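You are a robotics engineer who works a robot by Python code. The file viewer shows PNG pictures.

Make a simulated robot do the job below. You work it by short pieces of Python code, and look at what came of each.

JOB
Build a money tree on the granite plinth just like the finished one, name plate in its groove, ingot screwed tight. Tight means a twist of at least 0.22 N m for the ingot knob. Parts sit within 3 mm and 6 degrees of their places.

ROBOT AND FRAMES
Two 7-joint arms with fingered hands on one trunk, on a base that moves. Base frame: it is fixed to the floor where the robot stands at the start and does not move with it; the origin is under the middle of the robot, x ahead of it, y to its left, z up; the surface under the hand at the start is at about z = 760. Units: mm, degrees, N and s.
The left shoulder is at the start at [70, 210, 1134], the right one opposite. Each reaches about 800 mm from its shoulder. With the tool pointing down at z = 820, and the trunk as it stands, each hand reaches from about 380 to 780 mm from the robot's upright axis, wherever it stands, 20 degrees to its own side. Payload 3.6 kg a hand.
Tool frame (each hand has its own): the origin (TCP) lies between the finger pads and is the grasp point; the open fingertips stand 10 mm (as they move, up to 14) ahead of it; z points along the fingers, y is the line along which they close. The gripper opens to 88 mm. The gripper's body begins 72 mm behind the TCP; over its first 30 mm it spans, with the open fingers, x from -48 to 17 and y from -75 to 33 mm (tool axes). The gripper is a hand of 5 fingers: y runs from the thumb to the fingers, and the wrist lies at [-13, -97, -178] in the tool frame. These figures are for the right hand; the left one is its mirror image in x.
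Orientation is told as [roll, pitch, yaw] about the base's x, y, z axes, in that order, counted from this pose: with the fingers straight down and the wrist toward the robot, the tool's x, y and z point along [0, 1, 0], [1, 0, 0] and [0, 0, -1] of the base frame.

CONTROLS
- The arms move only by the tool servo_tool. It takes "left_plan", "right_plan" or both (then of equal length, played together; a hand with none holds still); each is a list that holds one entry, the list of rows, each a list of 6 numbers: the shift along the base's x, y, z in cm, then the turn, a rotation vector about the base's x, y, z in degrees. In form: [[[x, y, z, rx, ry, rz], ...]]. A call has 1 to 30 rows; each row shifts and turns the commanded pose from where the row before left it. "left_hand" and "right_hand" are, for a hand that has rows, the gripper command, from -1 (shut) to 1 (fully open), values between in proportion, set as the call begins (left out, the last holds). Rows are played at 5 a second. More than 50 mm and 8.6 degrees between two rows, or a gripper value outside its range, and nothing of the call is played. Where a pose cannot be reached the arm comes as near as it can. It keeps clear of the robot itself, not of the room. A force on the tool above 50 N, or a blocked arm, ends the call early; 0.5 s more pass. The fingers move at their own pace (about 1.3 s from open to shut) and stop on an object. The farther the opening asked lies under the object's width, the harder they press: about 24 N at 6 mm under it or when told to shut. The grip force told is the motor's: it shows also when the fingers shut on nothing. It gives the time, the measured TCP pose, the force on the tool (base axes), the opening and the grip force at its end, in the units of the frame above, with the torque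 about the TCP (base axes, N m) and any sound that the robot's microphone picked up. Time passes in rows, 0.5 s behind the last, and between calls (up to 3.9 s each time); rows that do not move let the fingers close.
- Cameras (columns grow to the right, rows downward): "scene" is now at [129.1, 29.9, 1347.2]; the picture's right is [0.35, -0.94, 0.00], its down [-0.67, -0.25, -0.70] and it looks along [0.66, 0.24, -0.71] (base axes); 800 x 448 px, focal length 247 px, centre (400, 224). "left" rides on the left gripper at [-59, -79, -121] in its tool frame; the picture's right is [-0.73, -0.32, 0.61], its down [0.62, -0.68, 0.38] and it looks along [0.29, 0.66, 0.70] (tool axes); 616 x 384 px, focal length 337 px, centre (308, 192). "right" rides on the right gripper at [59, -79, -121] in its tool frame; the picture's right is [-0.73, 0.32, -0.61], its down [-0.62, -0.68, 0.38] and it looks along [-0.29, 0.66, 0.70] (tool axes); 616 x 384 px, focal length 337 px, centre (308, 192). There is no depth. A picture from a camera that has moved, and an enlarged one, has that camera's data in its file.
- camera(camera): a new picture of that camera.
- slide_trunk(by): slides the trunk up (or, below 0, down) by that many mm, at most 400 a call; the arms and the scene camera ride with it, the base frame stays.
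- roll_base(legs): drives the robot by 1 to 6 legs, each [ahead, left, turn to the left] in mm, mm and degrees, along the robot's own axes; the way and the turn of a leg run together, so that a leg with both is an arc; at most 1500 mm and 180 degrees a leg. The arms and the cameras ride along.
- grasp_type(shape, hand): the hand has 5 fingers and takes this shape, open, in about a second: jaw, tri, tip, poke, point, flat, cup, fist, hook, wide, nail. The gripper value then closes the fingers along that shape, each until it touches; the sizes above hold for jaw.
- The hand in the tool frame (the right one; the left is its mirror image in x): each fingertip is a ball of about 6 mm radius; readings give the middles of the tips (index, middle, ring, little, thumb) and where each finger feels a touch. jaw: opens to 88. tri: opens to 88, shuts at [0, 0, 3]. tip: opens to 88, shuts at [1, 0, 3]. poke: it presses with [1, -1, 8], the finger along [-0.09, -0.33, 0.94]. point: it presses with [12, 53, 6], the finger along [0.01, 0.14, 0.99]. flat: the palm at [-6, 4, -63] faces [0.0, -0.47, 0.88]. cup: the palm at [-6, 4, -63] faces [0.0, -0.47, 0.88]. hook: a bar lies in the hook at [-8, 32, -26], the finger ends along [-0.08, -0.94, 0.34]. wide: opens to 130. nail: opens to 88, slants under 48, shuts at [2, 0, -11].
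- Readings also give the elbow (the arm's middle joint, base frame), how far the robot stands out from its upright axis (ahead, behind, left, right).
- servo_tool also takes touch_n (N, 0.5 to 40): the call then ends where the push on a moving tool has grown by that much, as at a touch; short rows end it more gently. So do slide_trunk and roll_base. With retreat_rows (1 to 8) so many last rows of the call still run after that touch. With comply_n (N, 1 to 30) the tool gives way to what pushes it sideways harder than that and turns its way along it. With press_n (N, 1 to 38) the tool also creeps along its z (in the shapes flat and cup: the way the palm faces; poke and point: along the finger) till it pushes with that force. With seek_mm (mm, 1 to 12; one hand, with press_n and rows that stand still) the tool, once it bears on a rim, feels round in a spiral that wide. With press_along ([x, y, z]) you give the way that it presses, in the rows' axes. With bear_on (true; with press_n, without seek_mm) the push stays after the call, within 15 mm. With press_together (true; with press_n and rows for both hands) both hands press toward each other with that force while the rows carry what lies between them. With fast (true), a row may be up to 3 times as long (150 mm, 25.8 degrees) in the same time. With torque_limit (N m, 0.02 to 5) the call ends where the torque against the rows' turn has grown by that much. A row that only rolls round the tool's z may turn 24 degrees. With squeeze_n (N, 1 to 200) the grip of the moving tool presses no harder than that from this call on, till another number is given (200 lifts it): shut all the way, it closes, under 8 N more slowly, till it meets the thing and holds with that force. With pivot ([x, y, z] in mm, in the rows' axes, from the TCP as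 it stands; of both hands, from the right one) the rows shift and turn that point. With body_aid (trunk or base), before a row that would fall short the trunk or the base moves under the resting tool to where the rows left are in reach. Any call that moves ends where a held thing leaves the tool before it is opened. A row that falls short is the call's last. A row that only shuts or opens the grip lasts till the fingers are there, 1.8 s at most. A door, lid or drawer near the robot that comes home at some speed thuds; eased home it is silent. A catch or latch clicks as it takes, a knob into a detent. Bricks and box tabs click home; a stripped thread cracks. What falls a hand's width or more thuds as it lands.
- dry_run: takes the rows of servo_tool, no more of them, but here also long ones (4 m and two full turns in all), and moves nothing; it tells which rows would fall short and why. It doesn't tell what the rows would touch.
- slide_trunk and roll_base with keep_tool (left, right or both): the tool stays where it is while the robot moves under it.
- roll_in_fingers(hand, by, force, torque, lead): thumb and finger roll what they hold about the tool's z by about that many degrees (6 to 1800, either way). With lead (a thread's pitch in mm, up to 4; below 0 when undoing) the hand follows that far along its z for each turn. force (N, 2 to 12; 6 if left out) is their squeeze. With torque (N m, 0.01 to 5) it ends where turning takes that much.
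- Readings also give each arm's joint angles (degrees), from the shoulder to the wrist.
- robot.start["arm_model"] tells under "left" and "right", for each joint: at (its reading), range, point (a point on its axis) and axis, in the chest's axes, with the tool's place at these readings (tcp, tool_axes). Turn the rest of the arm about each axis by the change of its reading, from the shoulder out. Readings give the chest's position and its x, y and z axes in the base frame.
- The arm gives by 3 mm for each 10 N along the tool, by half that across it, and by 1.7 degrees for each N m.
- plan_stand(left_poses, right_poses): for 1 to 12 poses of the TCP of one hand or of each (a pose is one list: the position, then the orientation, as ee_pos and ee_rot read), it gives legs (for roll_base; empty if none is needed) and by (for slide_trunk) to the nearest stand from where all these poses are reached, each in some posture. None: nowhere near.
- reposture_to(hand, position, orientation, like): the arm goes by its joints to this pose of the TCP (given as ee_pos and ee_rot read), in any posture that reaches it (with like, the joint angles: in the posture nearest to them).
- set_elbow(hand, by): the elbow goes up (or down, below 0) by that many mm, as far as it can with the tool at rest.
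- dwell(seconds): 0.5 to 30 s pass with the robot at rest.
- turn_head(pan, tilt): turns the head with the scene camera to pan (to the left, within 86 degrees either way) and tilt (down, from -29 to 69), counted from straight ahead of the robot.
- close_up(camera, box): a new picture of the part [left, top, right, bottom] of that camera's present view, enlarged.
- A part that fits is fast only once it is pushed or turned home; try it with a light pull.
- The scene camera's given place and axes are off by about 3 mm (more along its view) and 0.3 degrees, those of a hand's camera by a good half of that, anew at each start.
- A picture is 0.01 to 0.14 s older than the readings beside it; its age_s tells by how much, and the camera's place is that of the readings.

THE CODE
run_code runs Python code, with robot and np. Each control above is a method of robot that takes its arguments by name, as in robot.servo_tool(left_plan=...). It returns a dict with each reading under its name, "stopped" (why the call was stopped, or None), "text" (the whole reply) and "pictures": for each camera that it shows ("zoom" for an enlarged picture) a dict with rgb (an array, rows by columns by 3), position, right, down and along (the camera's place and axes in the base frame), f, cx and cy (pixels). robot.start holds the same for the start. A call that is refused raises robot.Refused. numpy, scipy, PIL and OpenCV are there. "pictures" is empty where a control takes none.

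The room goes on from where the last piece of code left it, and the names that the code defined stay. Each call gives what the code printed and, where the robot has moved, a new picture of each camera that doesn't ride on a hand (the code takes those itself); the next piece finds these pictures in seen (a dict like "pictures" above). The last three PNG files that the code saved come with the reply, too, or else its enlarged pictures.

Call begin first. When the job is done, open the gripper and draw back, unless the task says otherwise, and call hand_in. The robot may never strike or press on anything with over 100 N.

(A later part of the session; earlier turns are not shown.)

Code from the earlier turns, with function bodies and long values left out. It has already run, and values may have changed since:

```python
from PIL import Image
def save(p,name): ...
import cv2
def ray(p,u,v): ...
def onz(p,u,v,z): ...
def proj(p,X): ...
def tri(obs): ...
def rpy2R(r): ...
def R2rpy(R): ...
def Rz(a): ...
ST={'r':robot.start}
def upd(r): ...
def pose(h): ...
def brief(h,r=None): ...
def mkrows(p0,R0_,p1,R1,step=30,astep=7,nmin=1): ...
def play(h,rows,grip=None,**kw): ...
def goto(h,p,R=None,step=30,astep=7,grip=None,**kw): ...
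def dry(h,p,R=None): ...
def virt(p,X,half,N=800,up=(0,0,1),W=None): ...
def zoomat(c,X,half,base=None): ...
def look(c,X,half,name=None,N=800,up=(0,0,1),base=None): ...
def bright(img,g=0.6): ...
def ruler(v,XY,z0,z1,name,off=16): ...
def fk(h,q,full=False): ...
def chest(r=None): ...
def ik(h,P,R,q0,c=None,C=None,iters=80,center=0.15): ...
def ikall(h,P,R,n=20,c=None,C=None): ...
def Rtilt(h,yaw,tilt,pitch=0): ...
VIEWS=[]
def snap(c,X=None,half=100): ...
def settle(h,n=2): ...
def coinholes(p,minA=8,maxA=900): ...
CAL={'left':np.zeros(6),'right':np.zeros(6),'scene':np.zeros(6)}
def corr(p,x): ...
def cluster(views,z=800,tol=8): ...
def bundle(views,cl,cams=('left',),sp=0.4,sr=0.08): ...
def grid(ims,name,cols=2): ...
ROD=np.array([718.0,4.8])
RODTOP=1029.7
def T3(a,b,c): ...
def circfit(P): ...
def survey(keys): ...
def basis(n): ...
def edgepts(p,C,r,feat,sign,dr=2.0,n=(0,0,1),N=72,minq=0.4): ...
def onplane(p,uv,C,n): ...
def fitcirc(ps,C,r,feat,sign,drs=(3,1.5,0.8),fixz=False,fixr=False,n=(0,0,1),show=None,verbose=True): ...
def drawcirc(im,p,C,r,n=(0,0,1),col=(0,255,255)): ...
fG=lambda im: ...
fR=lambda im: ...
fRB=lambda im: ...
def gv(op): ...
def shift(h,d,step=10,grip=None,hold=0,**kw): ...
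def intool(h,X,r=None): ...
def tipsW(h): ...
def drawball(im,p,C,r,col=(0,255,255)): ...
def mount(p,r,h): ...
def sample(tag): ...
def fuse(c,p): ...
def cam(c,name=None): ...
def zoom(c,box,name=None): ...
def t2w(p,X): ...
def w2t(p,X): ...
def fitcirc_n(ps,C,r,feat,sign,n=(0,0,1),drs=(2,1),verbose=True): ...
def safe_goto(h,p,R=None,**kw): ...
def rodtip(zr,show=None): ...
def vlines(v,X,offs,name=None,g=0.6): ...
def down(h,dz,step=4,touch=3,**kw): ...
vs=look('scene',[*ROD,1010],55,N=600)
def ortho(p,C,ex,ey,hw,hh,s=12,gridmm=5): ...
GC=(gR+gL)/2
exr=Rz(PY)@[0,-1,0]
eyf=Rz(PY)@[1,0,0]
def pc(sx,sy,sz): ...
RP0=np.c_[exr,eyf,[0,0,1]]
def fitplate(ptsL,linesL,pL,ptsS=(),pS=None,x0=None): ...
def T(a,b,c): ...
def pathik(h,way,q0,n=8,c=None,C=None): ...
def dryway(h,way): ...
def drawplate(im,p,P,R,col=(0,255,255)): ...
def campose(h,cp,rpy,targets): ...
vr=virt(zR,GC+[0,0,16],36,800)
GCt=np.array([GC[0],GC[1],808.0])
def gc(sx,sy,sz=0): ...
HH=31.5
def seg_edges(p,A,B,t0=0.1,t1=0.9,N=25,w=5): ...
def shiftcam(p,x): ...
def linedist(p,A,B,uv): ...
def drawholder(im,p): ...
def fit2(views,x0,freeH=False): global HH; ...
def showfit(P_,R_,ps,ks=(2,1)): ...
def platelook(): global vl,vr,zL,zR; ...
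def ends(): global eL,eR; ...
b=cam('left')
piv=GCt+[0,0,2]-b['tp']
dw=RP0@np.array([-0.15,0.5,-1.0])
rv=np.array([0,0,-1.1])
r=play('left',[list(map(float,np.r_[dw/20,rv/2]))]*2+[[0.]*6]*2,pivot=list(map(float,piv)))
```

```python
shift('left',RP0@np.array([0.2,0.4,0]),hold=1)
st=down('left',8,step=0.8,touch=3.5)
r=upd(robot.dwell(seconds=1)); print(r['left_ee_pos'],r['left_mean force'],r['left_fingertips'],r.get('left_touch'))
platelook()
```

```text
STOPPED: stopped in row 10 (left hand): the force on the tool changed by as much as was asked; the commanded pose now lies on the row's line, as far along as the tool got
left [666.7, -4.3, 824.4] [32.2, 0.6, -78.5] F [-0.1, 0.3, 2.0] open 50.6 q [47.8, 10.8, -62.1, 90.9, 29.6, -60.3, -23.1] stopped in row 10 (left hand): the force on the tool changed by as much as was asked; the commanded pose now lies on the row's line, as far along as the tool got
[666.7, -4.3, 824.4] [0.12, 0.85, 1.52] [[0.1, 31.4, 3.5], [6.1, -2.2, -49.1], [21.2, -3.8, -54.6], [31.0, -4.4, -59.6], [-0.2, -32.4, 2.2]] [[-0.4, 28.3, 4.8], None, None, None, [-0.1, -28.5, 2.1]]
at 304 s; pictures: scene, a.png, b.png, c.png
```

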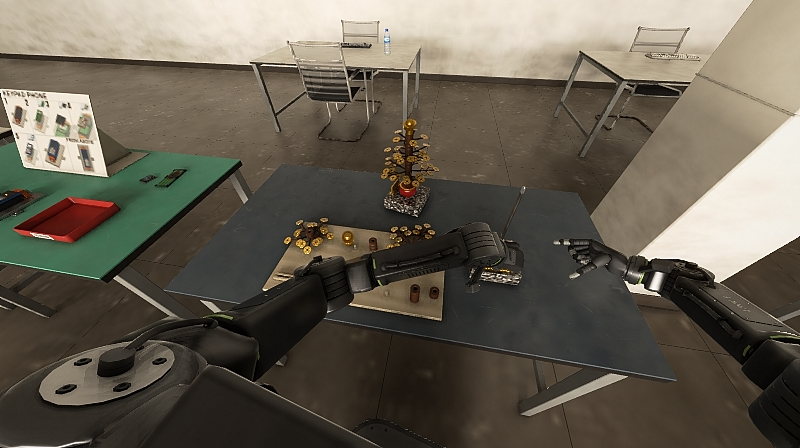

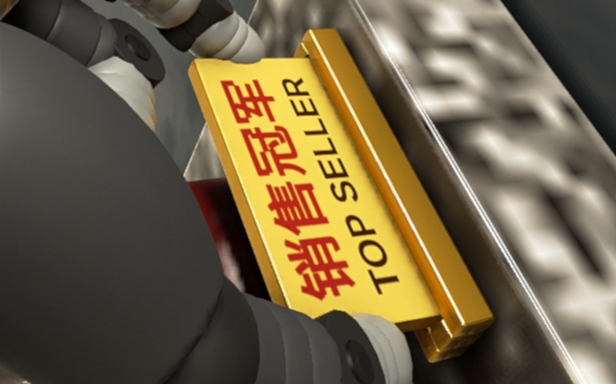

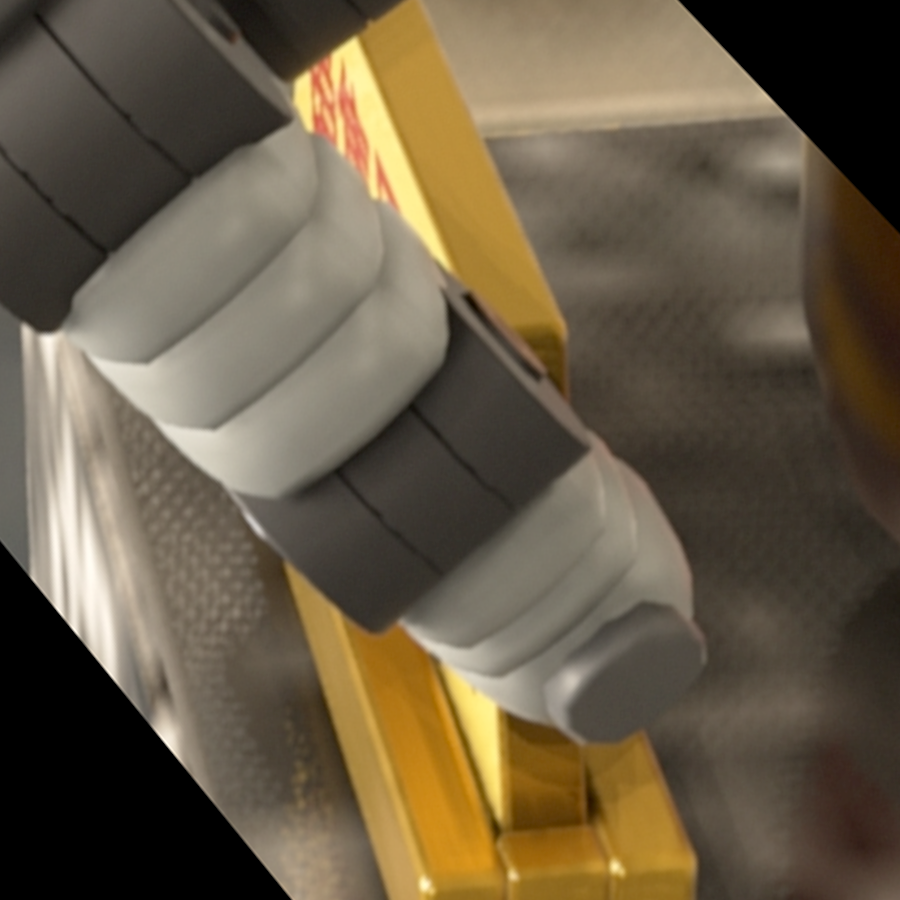

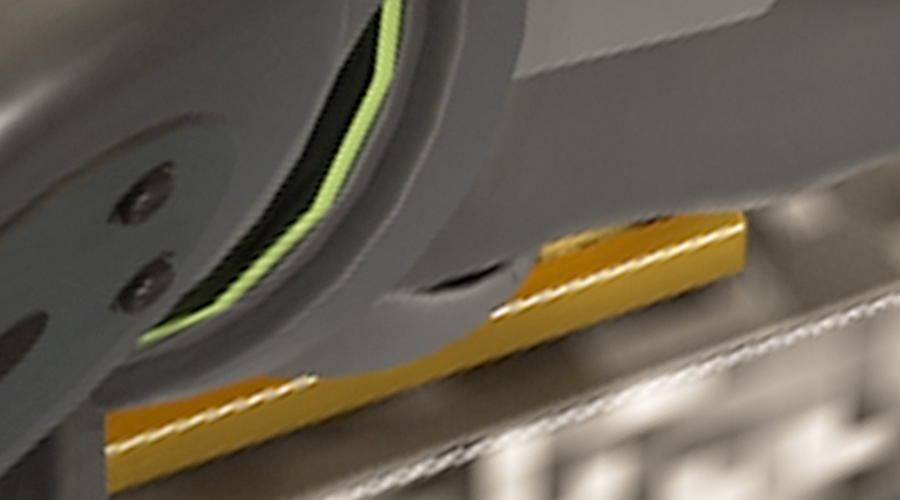

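```python
r=play('left',[[0.]*6]*5,grip=gv(72)); print(r['left_opening'],r.get('left_touch'))
p,R=pose('left'); r=shift('left',-R[:,2]*45,step=6,touch_n=4); settle('left'); brief('left')
zL=zoomat('left',GC+[0,0,10],36); zR=zoomat('right',GC+[0,0,10],36)
ims=[]
for p_ in (zL,zR):
    im=bright(p_['rgb'],0.8).copy(); drawplate(im,p_,GCt+[0,0,HH-8],RP0); drawholder(im,p_); ims.append(im)
grid(ims,'a.png')
Image.fromarray(ortho(zL,GCt-1.75*eyf+[0,0,10],exr,[0,0,1],36,20,14)).save('b.png')
```

```text
71.7 None
left pos [643.2, -10.6, 861.3] rot [32.3, 0.6, -78.3] F [1.0, 0.6, -0.5] T [0.01, 0.01, 0.02] open 71.7 grip 0.0 q [49.8, 11.1, -62.1, 98.4, 29.5, -67.5, -18.8] stop None
at 308 s; pictures: scene, a.png, b.png
```

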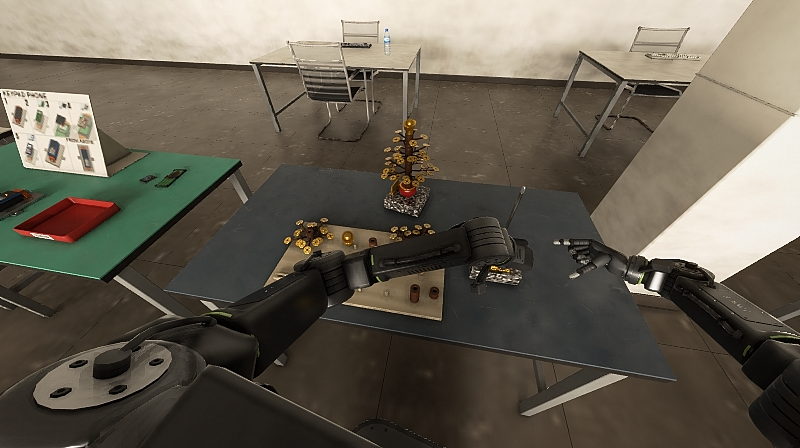

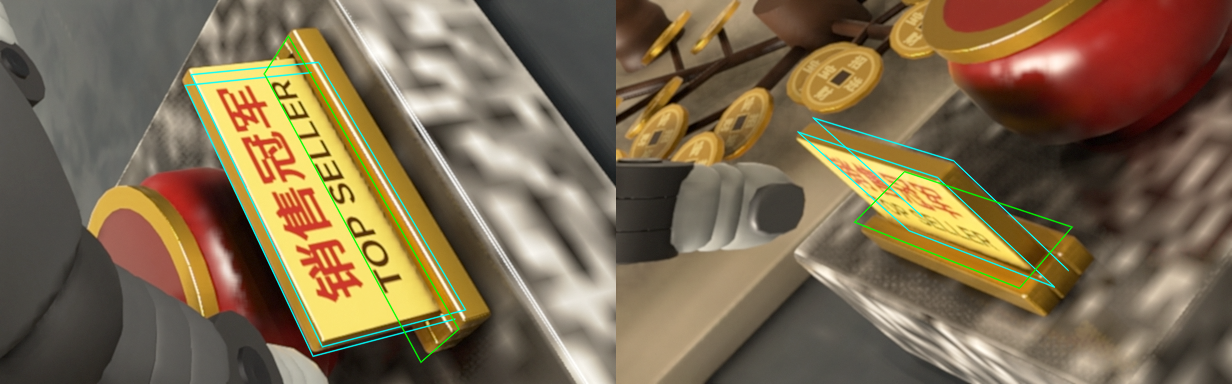

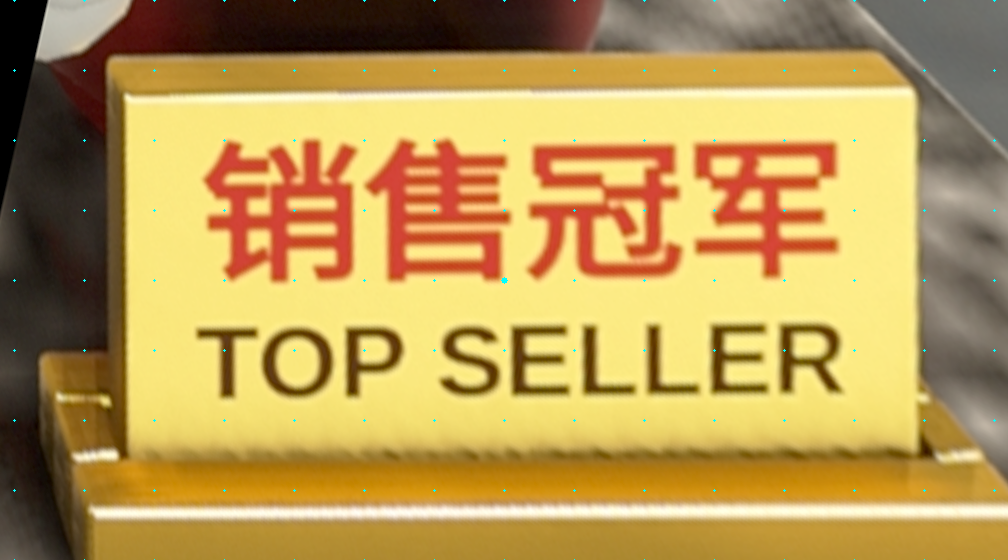

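```python
safe_goto('right',[715,-180,900],[70,0,14]); 
safe_goto('left',[610,60,900],Rtilt('left',-50,-10),step=20); brief('left')
r=upd(robot.slide_trunk(by=90)); print(r['chest position'])
LV=[]; SL0=np.array([535,176,821.])
for P,yaw,tilt,pitch in [([560,230,900],-10,28,0),([520,210,890],5,20,0),([545,215,870],-25,35,0)]:
    safe_goto('left',P,Rtilt('left',yaw,tilt,pitch),step=20); settle('left'); brief('left'); print(ST['r']['left_elbow'])
    LV.append(zoomat('left',SL0+[0,-18,-10],42))
grid([g['rgb'] for g in LV],'a.png')
```

```text
left pos [608.5, 62.7, 901.4] rot [10.1, -0.2, -50.0] F [0.0, 0.3, -0.4] T [0.01, 0.02, 0.01] open 71.7 grip 0.1 q [62.8, 25.0, -68.0, 110.6, 44.8, -77.2, 23.5] stop None
[114.2, 78.1, 1217.3]
left pos [559.9, 230.9, 900.8] rot [-28.0, 0.2, -10.2] F [0.3, -0.2, 0.0] T [-0.01, -0.01, 0.01] open 71.7 grip 0.0 q [35.9, 64.0, -60.0, 121.2, 50.0, -40.0, 57.7] stop None
[286.3, 555.5, 1098.3]
left pos [521.2, 211.9, 889.5] rot [-20.2, 0.0, 5.2] F [0.4, -0.3, -0.1] T [0.04, 0.01, -0.01] open 71.7 grip 0.0 q [26.9, 57.1, -58.3, 134.2, 19.0, -65.7, 85.0] stop None
[279.4, 533.7, 1057.4]
left pos [544.1, 213.2, 871.0] rot [-34.7, -0.2, -24.9] F [-0.8, -0.1, 0.5] T [-0.01, -0.03, 0.03] open 71.7 grip 0.0 q [40.7, 62.2, -69.6, 111.2, 81.7, -28.9, 21.3] stop None
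[301.0, 547.1, 1097.4]
at 320 s; pictures: scene, a.png
```

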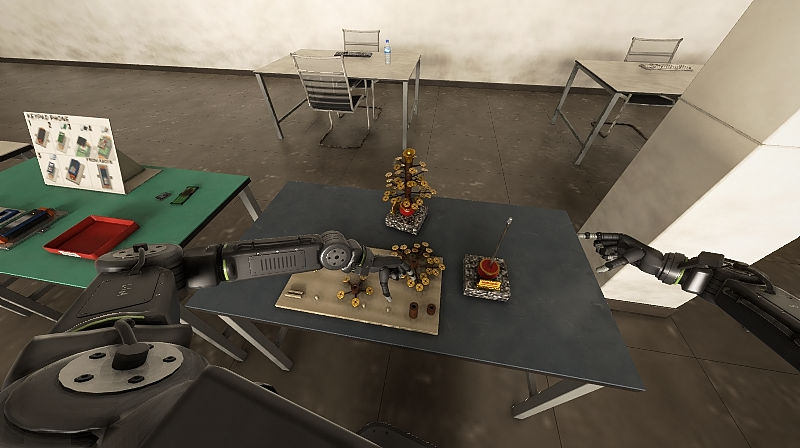

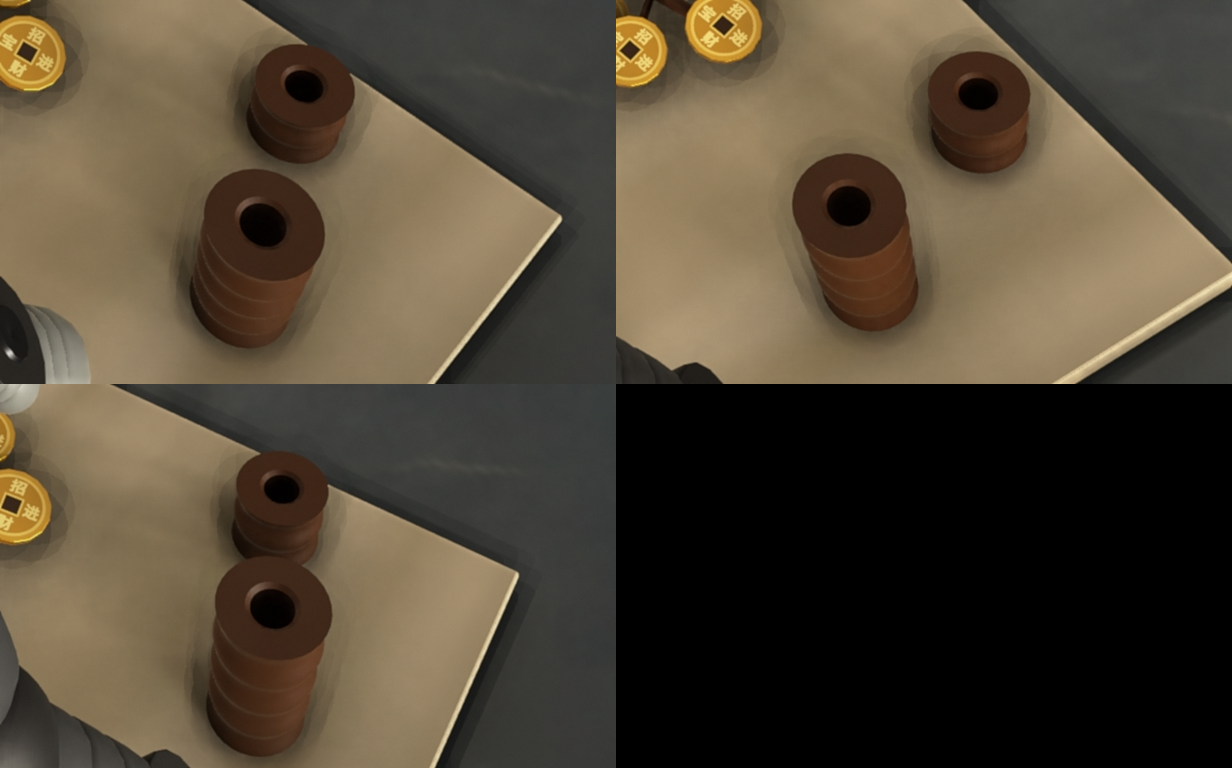

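```python
X0,e=tri([(LV[0],263,222),(LV[1],849-616,203),(LV[2],273,606-384)]); print(X0,e)
X1,e=tri([(LV[0],303,85),(LV[1],978-616,92),(LV[2],282,487-384)]); print(X1,e)
SPL,rl=fitcirc(LV,X0,11,fG,1,drs=(2,1),show='a.png')
SPS,rs=fitcirc(LV,X1,11,fG,1,drs=(2,1))
for v in LV:
    c,r_=fitcirc([v],SPL,11,fG,1,drs=(2,1),fixz=True); c2,r2=fitcirc([v],c-[0,0,0.5],4.5,fR,1,drs=(1.2,0.8),fixz=True)
```

```text
[533.09 174.72 823.1 ] [0.21, 0.46, 0.29]
[559.07 132.53 795.8 ] [0.32, 0.46, 0.14]
C [532.79 175.01 823.53] r 11.55 mad 0.15 [57, 57, 40]
C [558.71 132.68 796.96] r 11.51 mad 0.19 [32, 47, 27]
C [532.6  174.96 823.53] r 11.50 mad 0.03 [57]
C [532.49 175.1  823.03] r 4.44 mad 0.02 [72]
C [533.23 174.82 823.53] r 11.52 mad 0.03 [60]
C [533.04 174.84 823.03] r 4.45 mad 0.02 [72]
C [532.73 175.25 823.53] r 11.52 mad 0.02 [40]
C [532.59 175.46 823.03] r 4.45 mad 0.02 [72]
at 320 s; pictures: a.png
```

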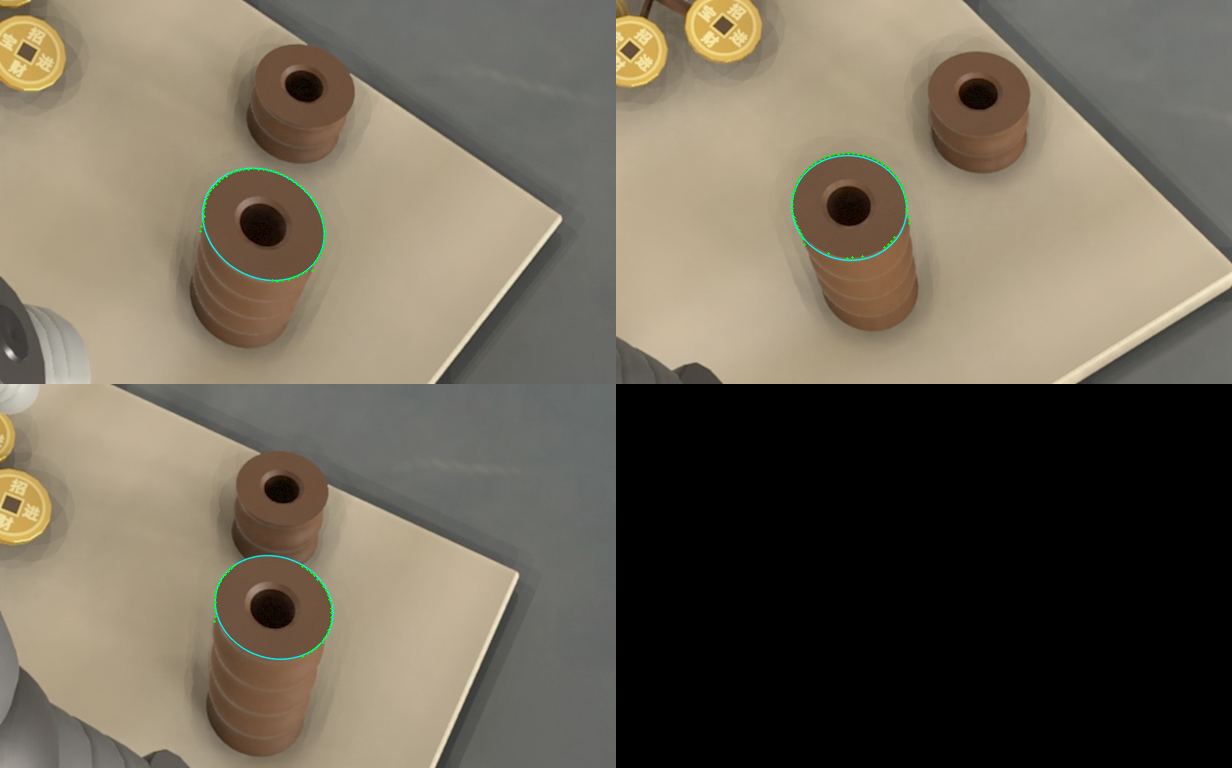

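```python
PINC=np.array([0,-0.7,3.2])
def holefit(X,half=22,show=None,zfix=True):
    z=zoomat('left',X,half); c,r_=fitcirc([z],np.array(X)-[0,0,0.5],4.45,fR,1,drs=(3,1.5,0.8),fixz=True,show=show)
    return z,c+[0,0,0.5],r_
def approach(top,yaw,depth,op=44,tilt=28):
    R=Rtilt('left',yaw,tilt); P=np.array(top)+[0,0,16]-R@PINC
    safe_goto('left',P+[0,0,25],R,grip=gv(op),step=20); safe_goto('left',P,R,step=10); settle('left'); brief('left')
    z,c,r_=holefit(top,show='a.png'); assert abs(r_-4.45)<0.3
    d=c-[0,0,depth]-t2w(z,PINC); print('delta',d); return z,c,d
z,c,d=approach(SPL,-5,13)
shift('left',[d[0],d[1],0]); st=down('left',-d[2],step=3,touch=3.5)
z,c,r_=holefit(SPL,half=30,show='b.png'); print(c-t2w(z,PINC),z['tips'])
```

```text
left pos [533.4, 178.1, 842.7] rot [-28.2, 0.2, -5.3] F [-0.8, 0.0, -0.4] T [0.02, 0.01, 0.02] open 43.6 grip 0.0 q [26.8, 53.6, -62.6, 121.0, 23.6, -44.2, 76.0] stop None
C [531.53 175.1  823.03] r 4.48 mad 0.01 [72]
delta [ -1.21  -1.89 -29.24]
left [532.0, 174.3, 813.5] [-28.2, 0.2, -5.3] F [0.05, 0.07, -0.41] open 43.6 q [24.1, 51.2, -63.1, 116.6, 20.2, -41.0, 75.7] None
C [531.74 174.19 823.03] r 4.50 mad 0.03 [70]
[-0.24  1.28 12.71] [[ -0.3  28.6   3. ]
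 [  8.2  -3.5 -39.1]
 [ 20.9  -6.2 -45.9]
 [ 29.8  -6.9 -51.4]
 [ -0.2 -27.6   3.1]]
at 326 s; pictures: scene, a.png, b.png
```

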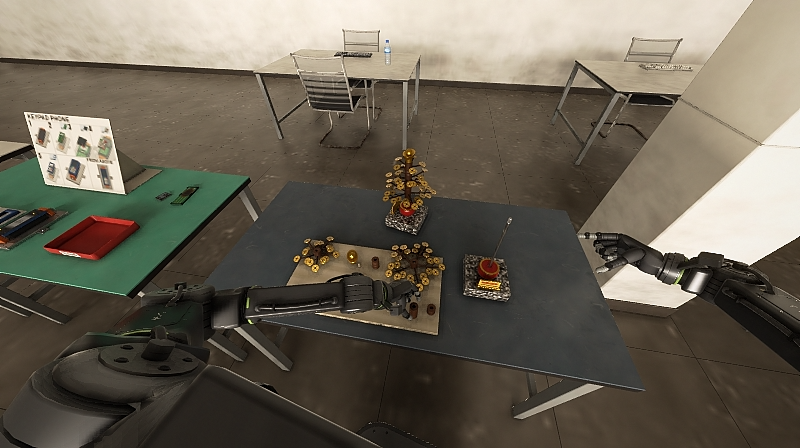

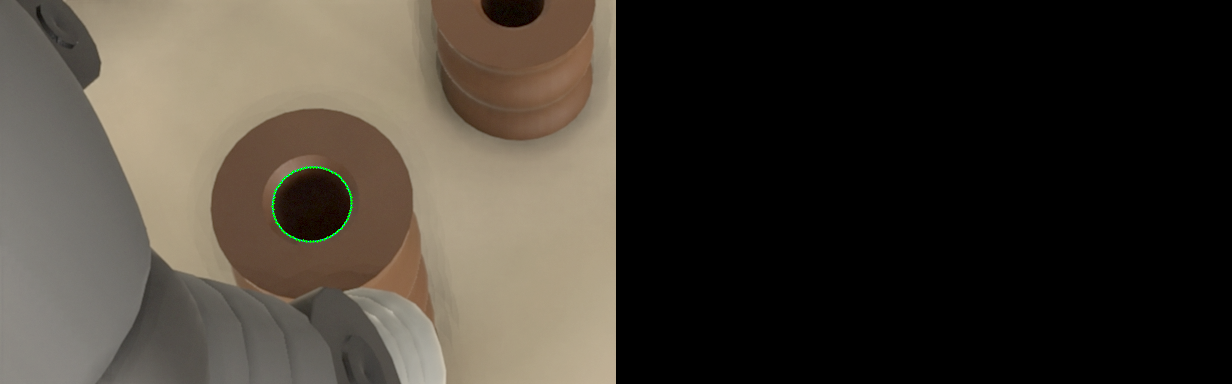

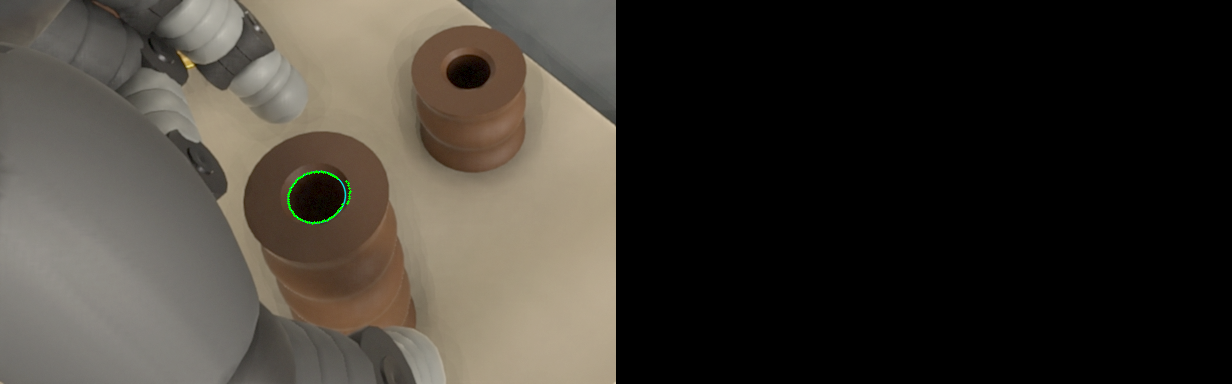

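```python
def center(top,tol=0.5):
    for i in range(3):
        z,c,r_=holefit(top,half=30); d=c-t2w(z,PINC); print('off',d)
        if np.linalg.norm(d[:2])<tol: break
        assert np.linalg.norm(d[:2])<5
        shift('left',[d[0],d[1],0],hold=2)
    return z,c
def grab(sq=8):
    r=play('left',[[0.]*6]*7,grip=-1,squeeze_n=sq); brief('left'); print(r['left_mean force'],r['left_fingertips'][0],r['left_fingertips'][4],r.get('left_touch')); return r
z,c=center(SPL); HOLD_t=w2t(z,c)
grab(8)
z1=zoomat('left',SPL+[0,0,-10],32)
r=shift('left',[0,0,22],step=2.5,hold=3); brief('left'); print(r['left_mean force'],r['left_fingertips'][0],r['left_fingertips'][4],r.get('left_touch'))
z2=zoomat('left',SPL+[0,0,12],32); s=look('scene',SPL,45,N=384)
r=upd(robot.dwell(seconds=4)); z3=zoomat('left',SPL+[0,0,12],32)
grid([bright(x['rgb']) for x in (z1,z2,z3,s)],'a.png')
```

```text
C [531.74 174.2  823.03] r 4.48 mad 0.03 [69]
off [-0.23  1.28 12.71]
C [530.21 174.67 823.03] r 4.44 mad 0.04 [70]
off [-1.09 -0.11 13.74]
C [531.94 174.65 823.03] r 4.50 mad 0.07 [69]
off [ 0.47 -0.29 14.03]
left pos [532.8, 175.9, 813.0] rot [-28.2, 0.2, -5.3] F [-0.4, -0.2, 0.2] T [0.02, 0.0, 0.03] open 15.7 grip 8.1 q [23.9, 51.4, -63.0, 116.6, 20.2, -40.8, 75.7] stop None
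[0.12, 0.04, 0.12] [0.0, 13.0, 2.3] [0.2, -14.8, 0.8] [[0.4, 10.3, 3.2], None, None, None, [-0.8, -11.1, 3.0]]
left pos [532.4, 175.7, 834.1] rot [-28.2, 0.2, -5.3] F [0.1, 0.5, -0.8] T [0.01, 0.01, -0.02] open 15.7 grip 8.2 q [25.4, 52.9, -62.1, 120.2, 22.6, -43.7, 75.6] stop None
[-0.09, -0.23, -0.01] [0.0, 13.0, 2.3] [0.2, -14.8, 0.8] [[0.0, 10.2, 2.8], None, None, None, [-1.3, -10.9, 3.0]]
at 338 s; pictures: scene, a.png
```

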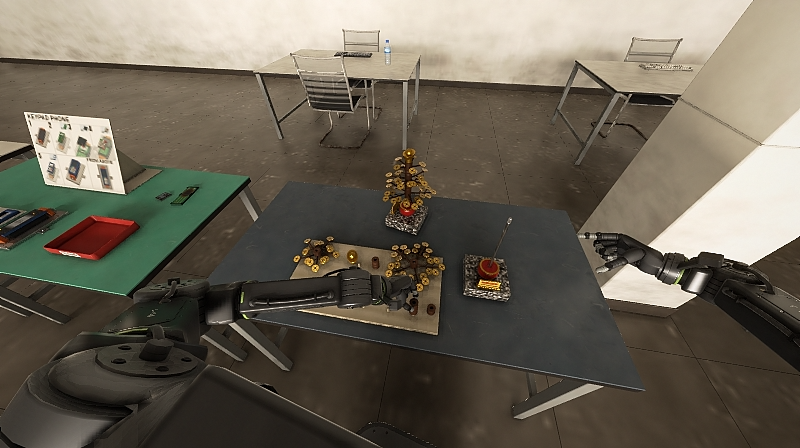

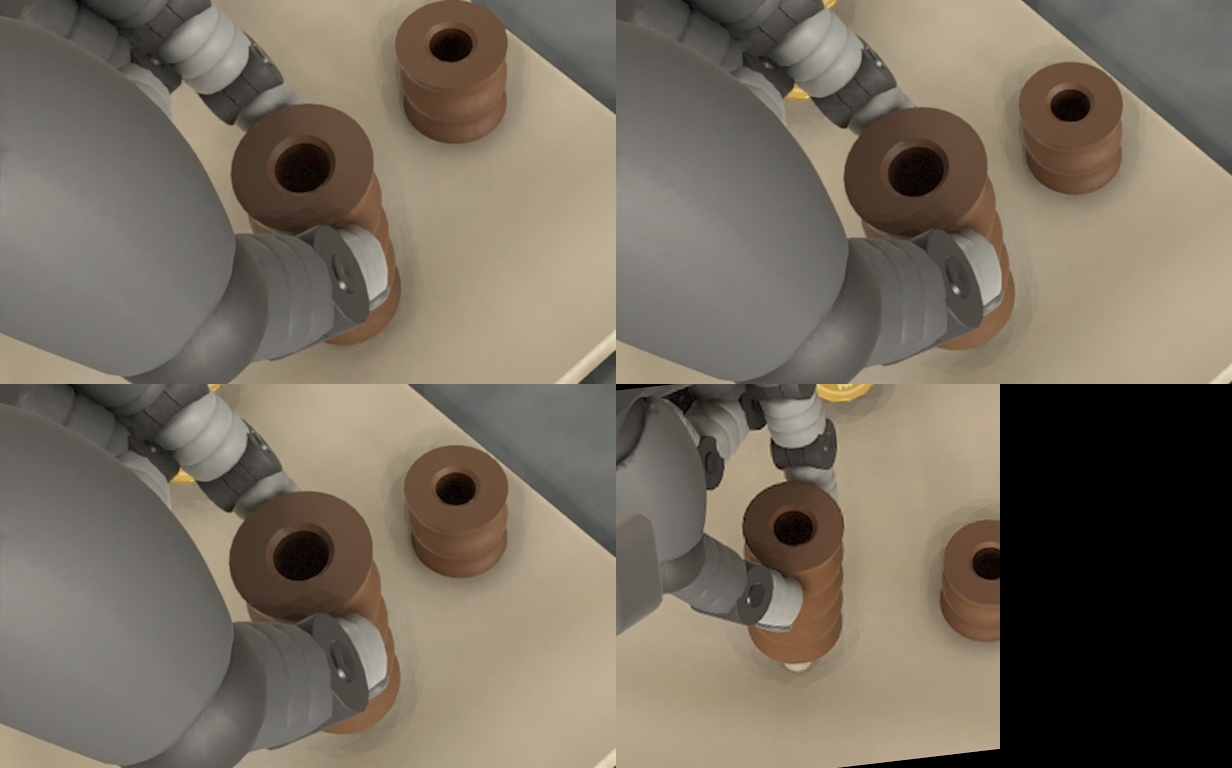

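```python
def heldtop(show=None):
    b=cam('left'); X=t2w(b,HOLD_t); z=zoomat('left',X,22,b)
    c,r_=fitcirc([z],X-[0,0,0.5],4.46,fR,1,drs=(3,1.5,0.8),fixz=True,show=show); return z,c+[0,0,0.5]
def to_rod(L,yaw,via,gap=8):
    global HOLD_t
    R=Rtilt('left',yaw,28)
    for P,y_ in via: safe_goto('left',P,Rtilt('left',y_,28),step=20,astep=5)
    P=np.r_[ROD+[-8,42],RODTOP+L+gap+8]-R@HOLD_t
    safe_goto('left',P,R,step=18,astep=5); settle('left'); brief('left'); print(ST['r'].get('left_touch'))
    z,c=heldtop(); HOLD_t=w2t(z,c)
    zr=zoomat('left',[*ROD,RODTOP],15); rt=rodtip(zr)
    d=rt+[0,0,L+gap]-c; print('delta',d); assert np.linalg.norm(d-[8,-42,-8])<6
    shift('left',[d[0],d[1],0],step=10); shift('left',[0,0,d[2]],step=4,hold=3); brief('left')
def sideviews(zc,half=40,N=700):
    global vr,vs
    vr=look('right',[*ROD,zc],half,N=N); vs=look('scene',[*ROD,zc],half,N=N)
    ims=[]
    for v in (vr,vs):
        im=bright(v['rgb']).copy()
        # rod's middle from its two edges, 20..30 mm under the tip
        u0,v0=proj(v,[*ROD,RODTOP-24]); s=N/2/half; best=None
        row=cv2.GaussianBlur(v['rgb'][int(v0)-8:int(v0)+8].astype(np.float32).mean(0)[None],(0,0),1)[0]; g=np.linalg.norm(np.gradient(row,axis=0),axis=1)
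        w=8*s*np.linalg.norm(np.r_[ROD,zc]-v['position'])/((np.r_[ROD,RODTOP-24]-v['position'])@v['along'])
        us=np.arange(u0-9*s,u0+9*s,0.25); xs=np.arange(len(g))+.5; sc=np.sqrt(np.interp(us-w/2,xs,g)*np.interp(us+w/2,xs,g)); uc=us[sc.argmax()]
        off=(uc-u0)*8/w; v['rodoff']=off
        for o,col in ((0,(0,255,255)),(-11.5,(0,255,0)),(11.5,(0,255,0))):
            a=proj(v,np.array([np.r_[ROD,zz]+v['right']*(o+off) for zz in (RODTOP-60,RODTOP+90)]))-.5
            cv2.polylines(im,[np.round(a*16).astype(np.int32)],False,col,1,cv2.LINE_AA,4)
        ims.append(im); print('px/mm %.2f'%s,'right',v['right'],'rodoff %.2f'%off)
    grid(ims,'a.png')
safe_goto('right',[720,-168,1010],[72,0,14])
shift('left',[0,0,40],step=10)
to_rod(52,5,[([600,150,1000],0)])
sideviews(1050,48)
```

```text
left pos [709.1, 48.3, 1087.4] rot [-27.9, -0.1, 4.7] F [0.3, -0.1, 0.0] T [-0.01, -0.01, 0.02] open 15.6 grip 7.7 q [77.4, 23.0, -69.2, 94.5, 49.9, -71.4, 82.6] stop None
[[0.1, 9.9, 3.2], None, None, None, [0.1, -11.2, 3.3]]
C [ 707.71   47.39 1098.33] r 4.50 mad 0.09 [72]
rod tip [ 717.21    5.8  1029.7 ] r 2.91
delta [  9.5  -41.58  -9.13]
left pos [720.3, 6.4, 1077.9] rot [-27.9, -0.1, 4.7] F [-0.4, -0.8, 0.0] T [-0.02, 0.01, -0.02] open 15.6 grip 7.9 q [78.2, 15.8, -71.3, 87.3, 47.8, -69.9, 83.9] stop None
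px/mm 7.29 right [ 0.98 -0.18  0.  ] rodoff 0.19
px/mm 7.29 right [-0.21 -0.98  0.  ] rodoff -4.64
at 348 s; pictures: scene, a.png
```

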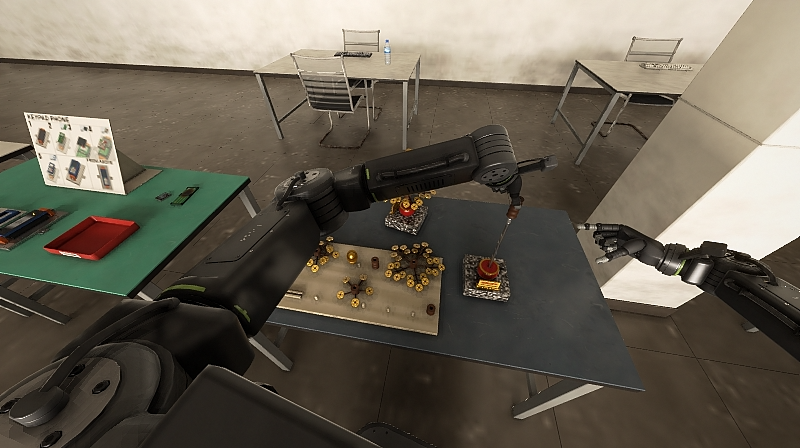

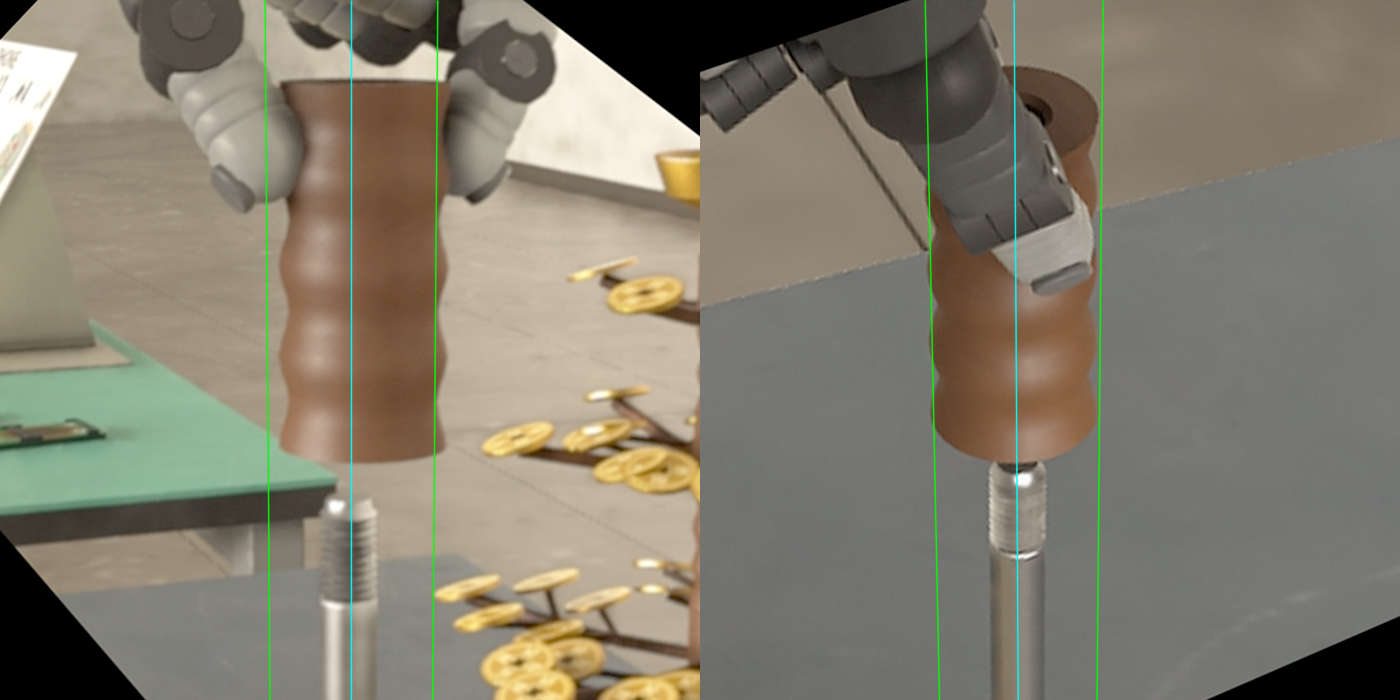

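```python
shift('left',[-1.7,-0.1,-4],step=2,hold=3)
sideviews(1045,40)
```

```text
px/mm 8.75 right [ 0.98 -0.18  0.  ] rodoff -5.54
px/mm 8.75 right [-0.21 -0.98  0.  ] rodoff -4.63
at 350 s; pictures: scene, a.png
```

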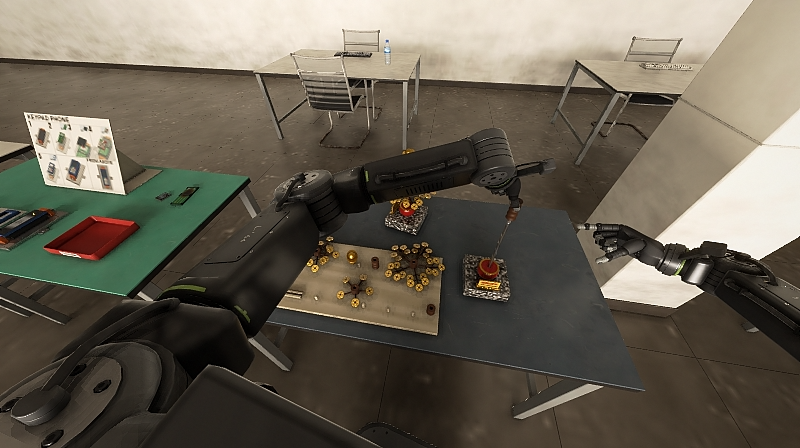

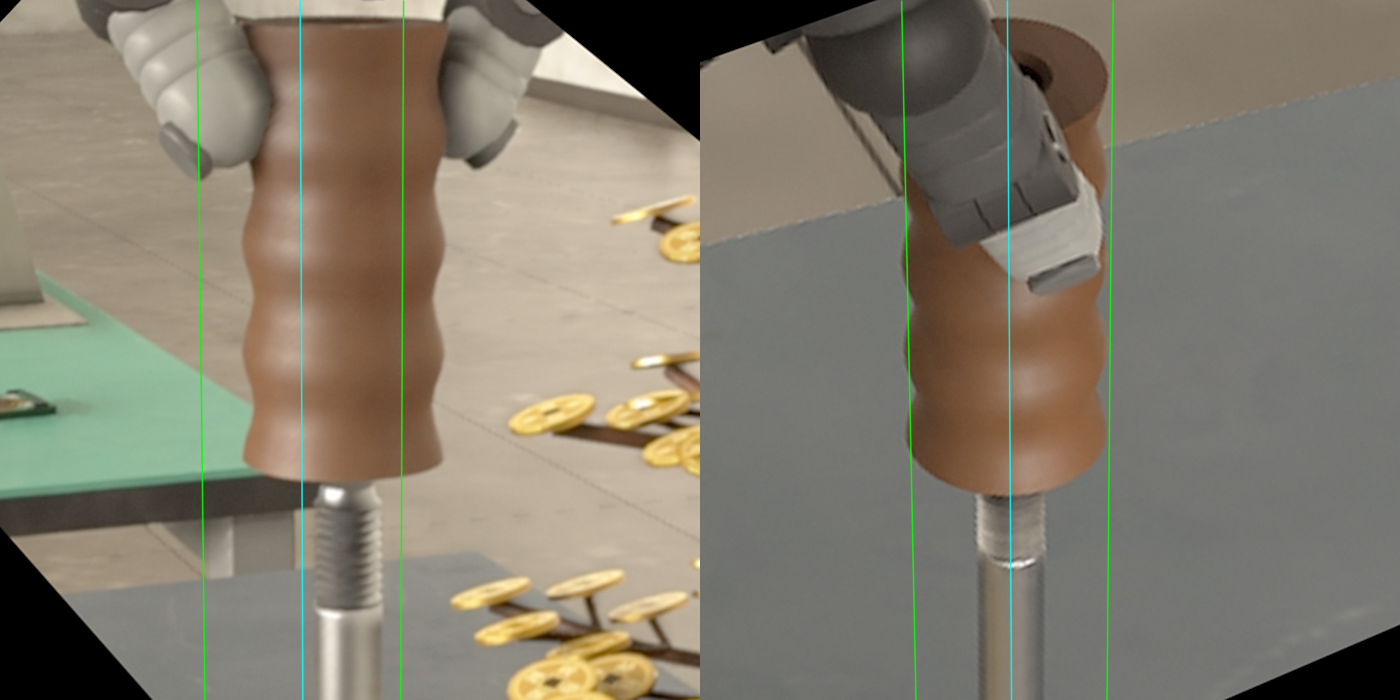

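```python
shift('left',[0.4,-0.45,0],hold=1)
def slide(total,first=(8,10,12,20),seg=35,touch=5):
    done=0; i=0
    while done<total-1e-6:
        dz=min(first[i] if i<len(first) else seg,total-done); st=down('left',dz,step=2 if i<3 else 4,touch=touch); i+=1; done+=dz
        if st: return st
        F=np.array(ST['r']['left_mean force'])
        if np.linalg.norm(F[:2])>2.5: print('side force',F); return 'side'
p,R=pose('left'); print(dry('left',p+[0,0,-195],R)['text'][:60])
st=slide(184)
cam('left','a.png');
```

```text
every row is in reach
left fingertips at the last pose, as n
left [716.6, 6.8, 1066.8] [-27.9, -0.1, 4.7] F [0.22, 0.23, 0.01] open 15.6 q [76.9, 16.1, -71.7, 87.8, 46.5, -69.2, 84.4] None
left [719.1, 6.7, 1057.9] [-27.9, -0.1, 4.7] F [-0.2, 0.02, -0.44] open 15.6 q [75.9, 15.9, -72.1, 87.5, 45.6, -68.4, 84.5] None
left [717.4, 7.6, 1044.2] [-27.9, -0.1, 4.7] F [-0.56, -0.14, -0.19] open 15.6 q [74.5, 16.1, -72.6, 87.6, 44.3, -67.3, 84.8] None
left [718.5, 7.9, 1025.3] [-27.9, -0.1, 4.8] F [-0.21, 0.19, -0.35] open 14.7 q [72.5, 16.2, -73.3, 87.2, 42.4, -65.7, 85.1] None
left [718.3, 6.2, 991.6] [-27.9, -0.1, 4.7] F [0.01, 0.28, -0.36] open 14.7 q [69.6, 16.2, -75.4, 85.9, 39.4, -62.1, 86.2] None
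left [717.2, 6.3, 954.0] [-27.9, -0.1, 4.7] F [0.22, -0.03, -0.27] open 14.7 q [66.0, 15.7, -76.4, 83.8, 36.0, -58.7, 86.5] None
left [717.0, 6.4, 920.9] [-27.9, -0.1, 4.7] F [0.1, 0.0, -0.55] open 14.7 q [63.3, 15.0, -78.2, 80.8, 33.1, -54.7, 87.4] None
left [718.4, 6.7, 891.8] [-27.9, -0.1, 4.7] F [-0.08, 0.16, -0.36] open 14.7 q [60.5, 14.1, -78.7, 77.6, 30.6, -51.4, 87.3] None
at 370 s; pictures: scene, a.png
```

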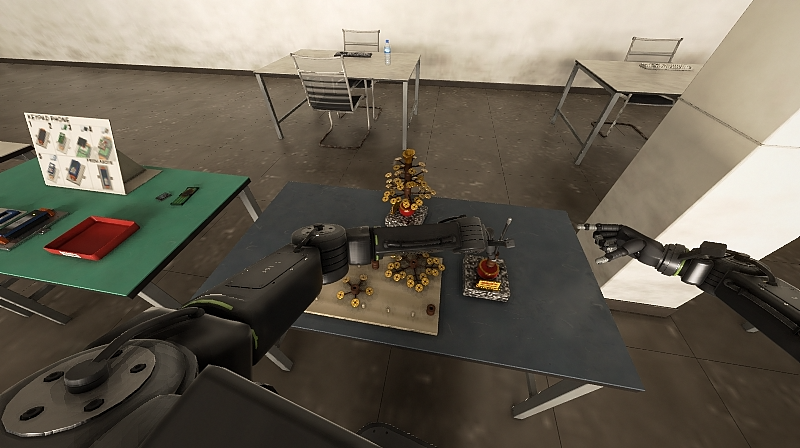

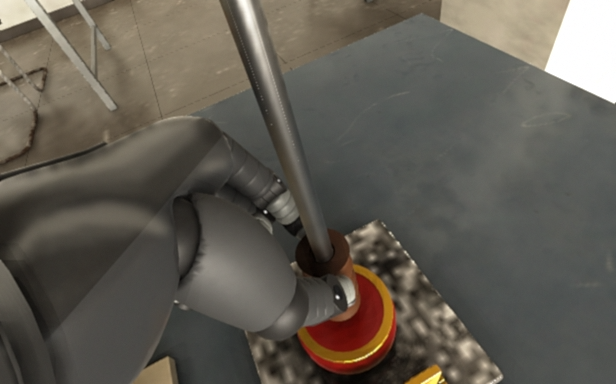

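```python
def seat(maxd):
    st=down('left',maxd,step=1.2,touch=3.5); r=upd(robot.dwell(seconds=0.8)); print('seat',r['left_ee_pos'],r['left_mean force']); return st
def release(op=40,back=45):
    r=play('left',[[0.]*6]*4,grip=gv(op)); print(r['left_opening'],r.get('left_touch'))
    p,R=pose('left'); r=shift('left',-R[:,2]*back,step=6,touch_n=4); assert not r['stopped']; settle('left'); brief('left')
st=seat(16); assert st and ST['r']['left_mean force'][2]>0.5
release()
z=zoomat('left',[*ROD,880],50); save(z,'b.png'); fitcirc([z],[*ROD,892],11.5,fG,1,drs=(3,1.5),fixr=True)
shift('left',[-10,60,10],step=15)
BIG=np.array([687.6,222.3,795.5])
z,c,d=approach(BIG,-25.7,6.5,op=38)
```

```text
STOPPED: stopped in row 14 (left hand): the force on the tool changed by as much as was asked; the commanded pose now lies on the row's line, as far along as the tool got
left [717.5, 7.4, 878.3] [-27.9, -0.1, 4.7] F [-2.7, -0.7, 1.3] open 13.8 q [60.3, 13.7, -80.2, 75.8, 30.2, -49.4, 88.1] stopped in row 14 (left hand): the force on the tool changed by as much as was asked; the commanded pose now lies on the row's line, as far along as the tool got
seat [717.6, 7.3, 878.3] [-2.39, 0.15, 1.0]
39.1 None
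left pos [715.3, 28.4, 917.8] rot [-27.9, -0.1, 4.7] F [-0.6, -0.2, 0.3] T [-0.02, 0.04, 0.0] open 39.1 grip 0.0 q [62.8, 18.7, -77.9, 83.8, 33.8, -54.2, 86.8] stop None
C [716.66   5.58 888.76] r 11.50 mad 0.04 [49]
left pos [692.1, 223.4, 814.7] rot [-28.1, 0.2, -25.6] F [-0.6, 0.0, 0.6] T [-0.02, -0.02, 0.01] open 37.6 grip 0.1 q [54.3, 38.9, -76.6, 67.8, 103.7, -34.6, -9.9] stop None
C [686.5  222.73 795.  ] r 4.53 mad 0.02 [63]
delta [ -3.43   0.31 -22.73]
at 385 s; pictures: scene, b.png, a.png
```

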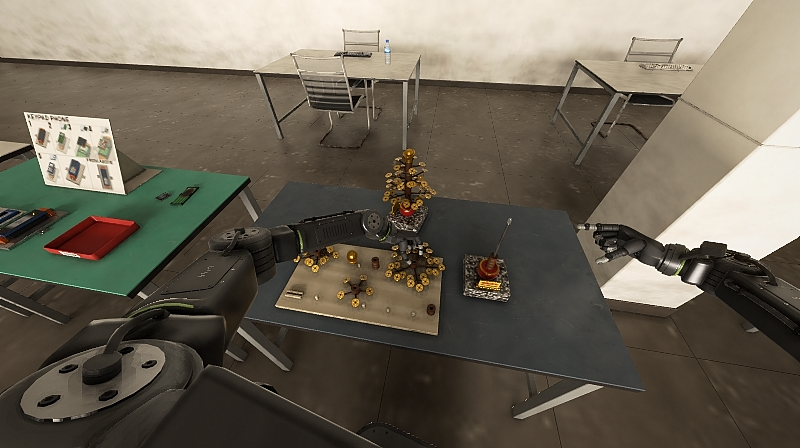

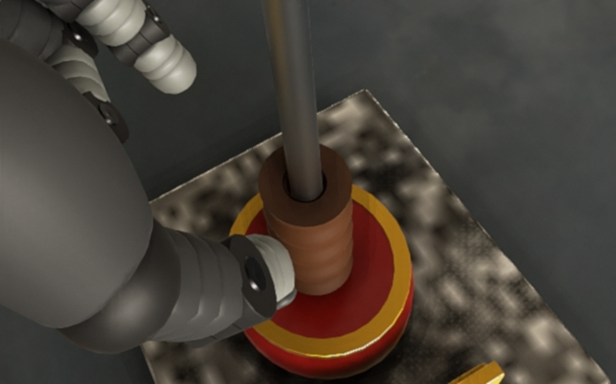

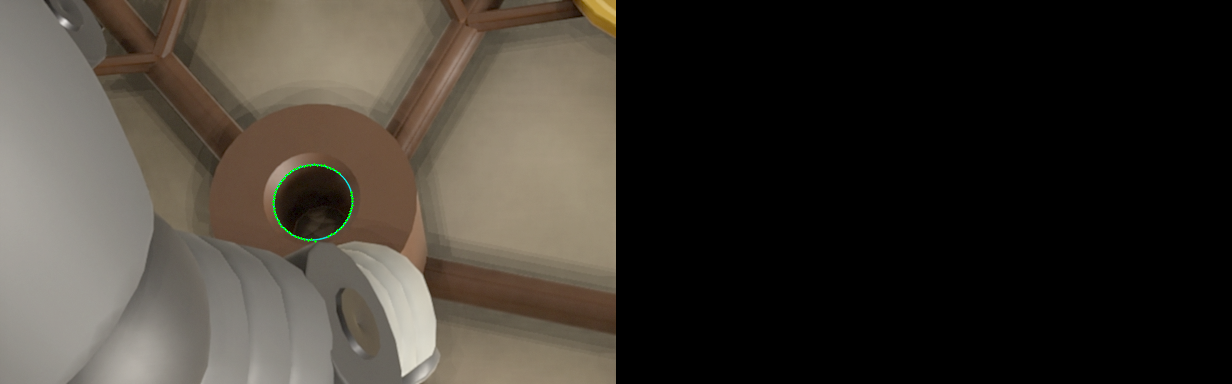

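```python
vv=[corr(s['z'],CAL['left']) for s in VIEWS[:9]]
cb,rb=fitcirc(vv,BIG-[0,0,.5],4.45,fR,1,drs=(2.5,1.5))
BIG=cb+[0,0,0.5]
z,c,r_=holefit(BIG); fitcirc([z],c,12,fG,1,drs=(2,1),fixz=True); d=c-[0,0,6.5]-t2w(z,PINC); print(d)
shift('left',[d[0],d[1],0]); st=down('left',-d[2],step=2,touch=3)
z,c=center(BIG); HOLD_t=w2t(z,c)
z=zoomat('left',BIG,45); save(z,'a.png'); s=look('scene',BIG,50,'b.png',N=600)
```

```text
C [687.84 222.   793.07] r 4.63 mad 0.37 [72, 72, 72, 72, 55, 72, 72, 72, 72]
C [687.24 222.25 793.07] r 4.59 mad 0.02 [65]
C [687.47 222.28 793.57] r 12.21 mad 0.07 [39]
[ -2.68  -0.17 -24.66]
left [690.4, 223.1, 789.0] [-28.1, 0.2, -25.6] F [0.19, 0.13, 0.34] open 37.6 q [51.2, 36.3, -74.6, 63.0, 105.4, -34.3, -15.4] None
C [687.79 221.18 793.07] r 4.85 mad 0.16 [72]
off [-0.92 -0.95  7.68]
C [688.78 221.29 793.07] r 4.83 mad 0.15 [72]
off [0.83 0.32 7.43]
C [688.24 221.84 793.07] r 4.85 mad 0.14 [72]
off [-0.18 -0.62  7.74]
at 391 s; pictures: scene, a.png, b.png
```

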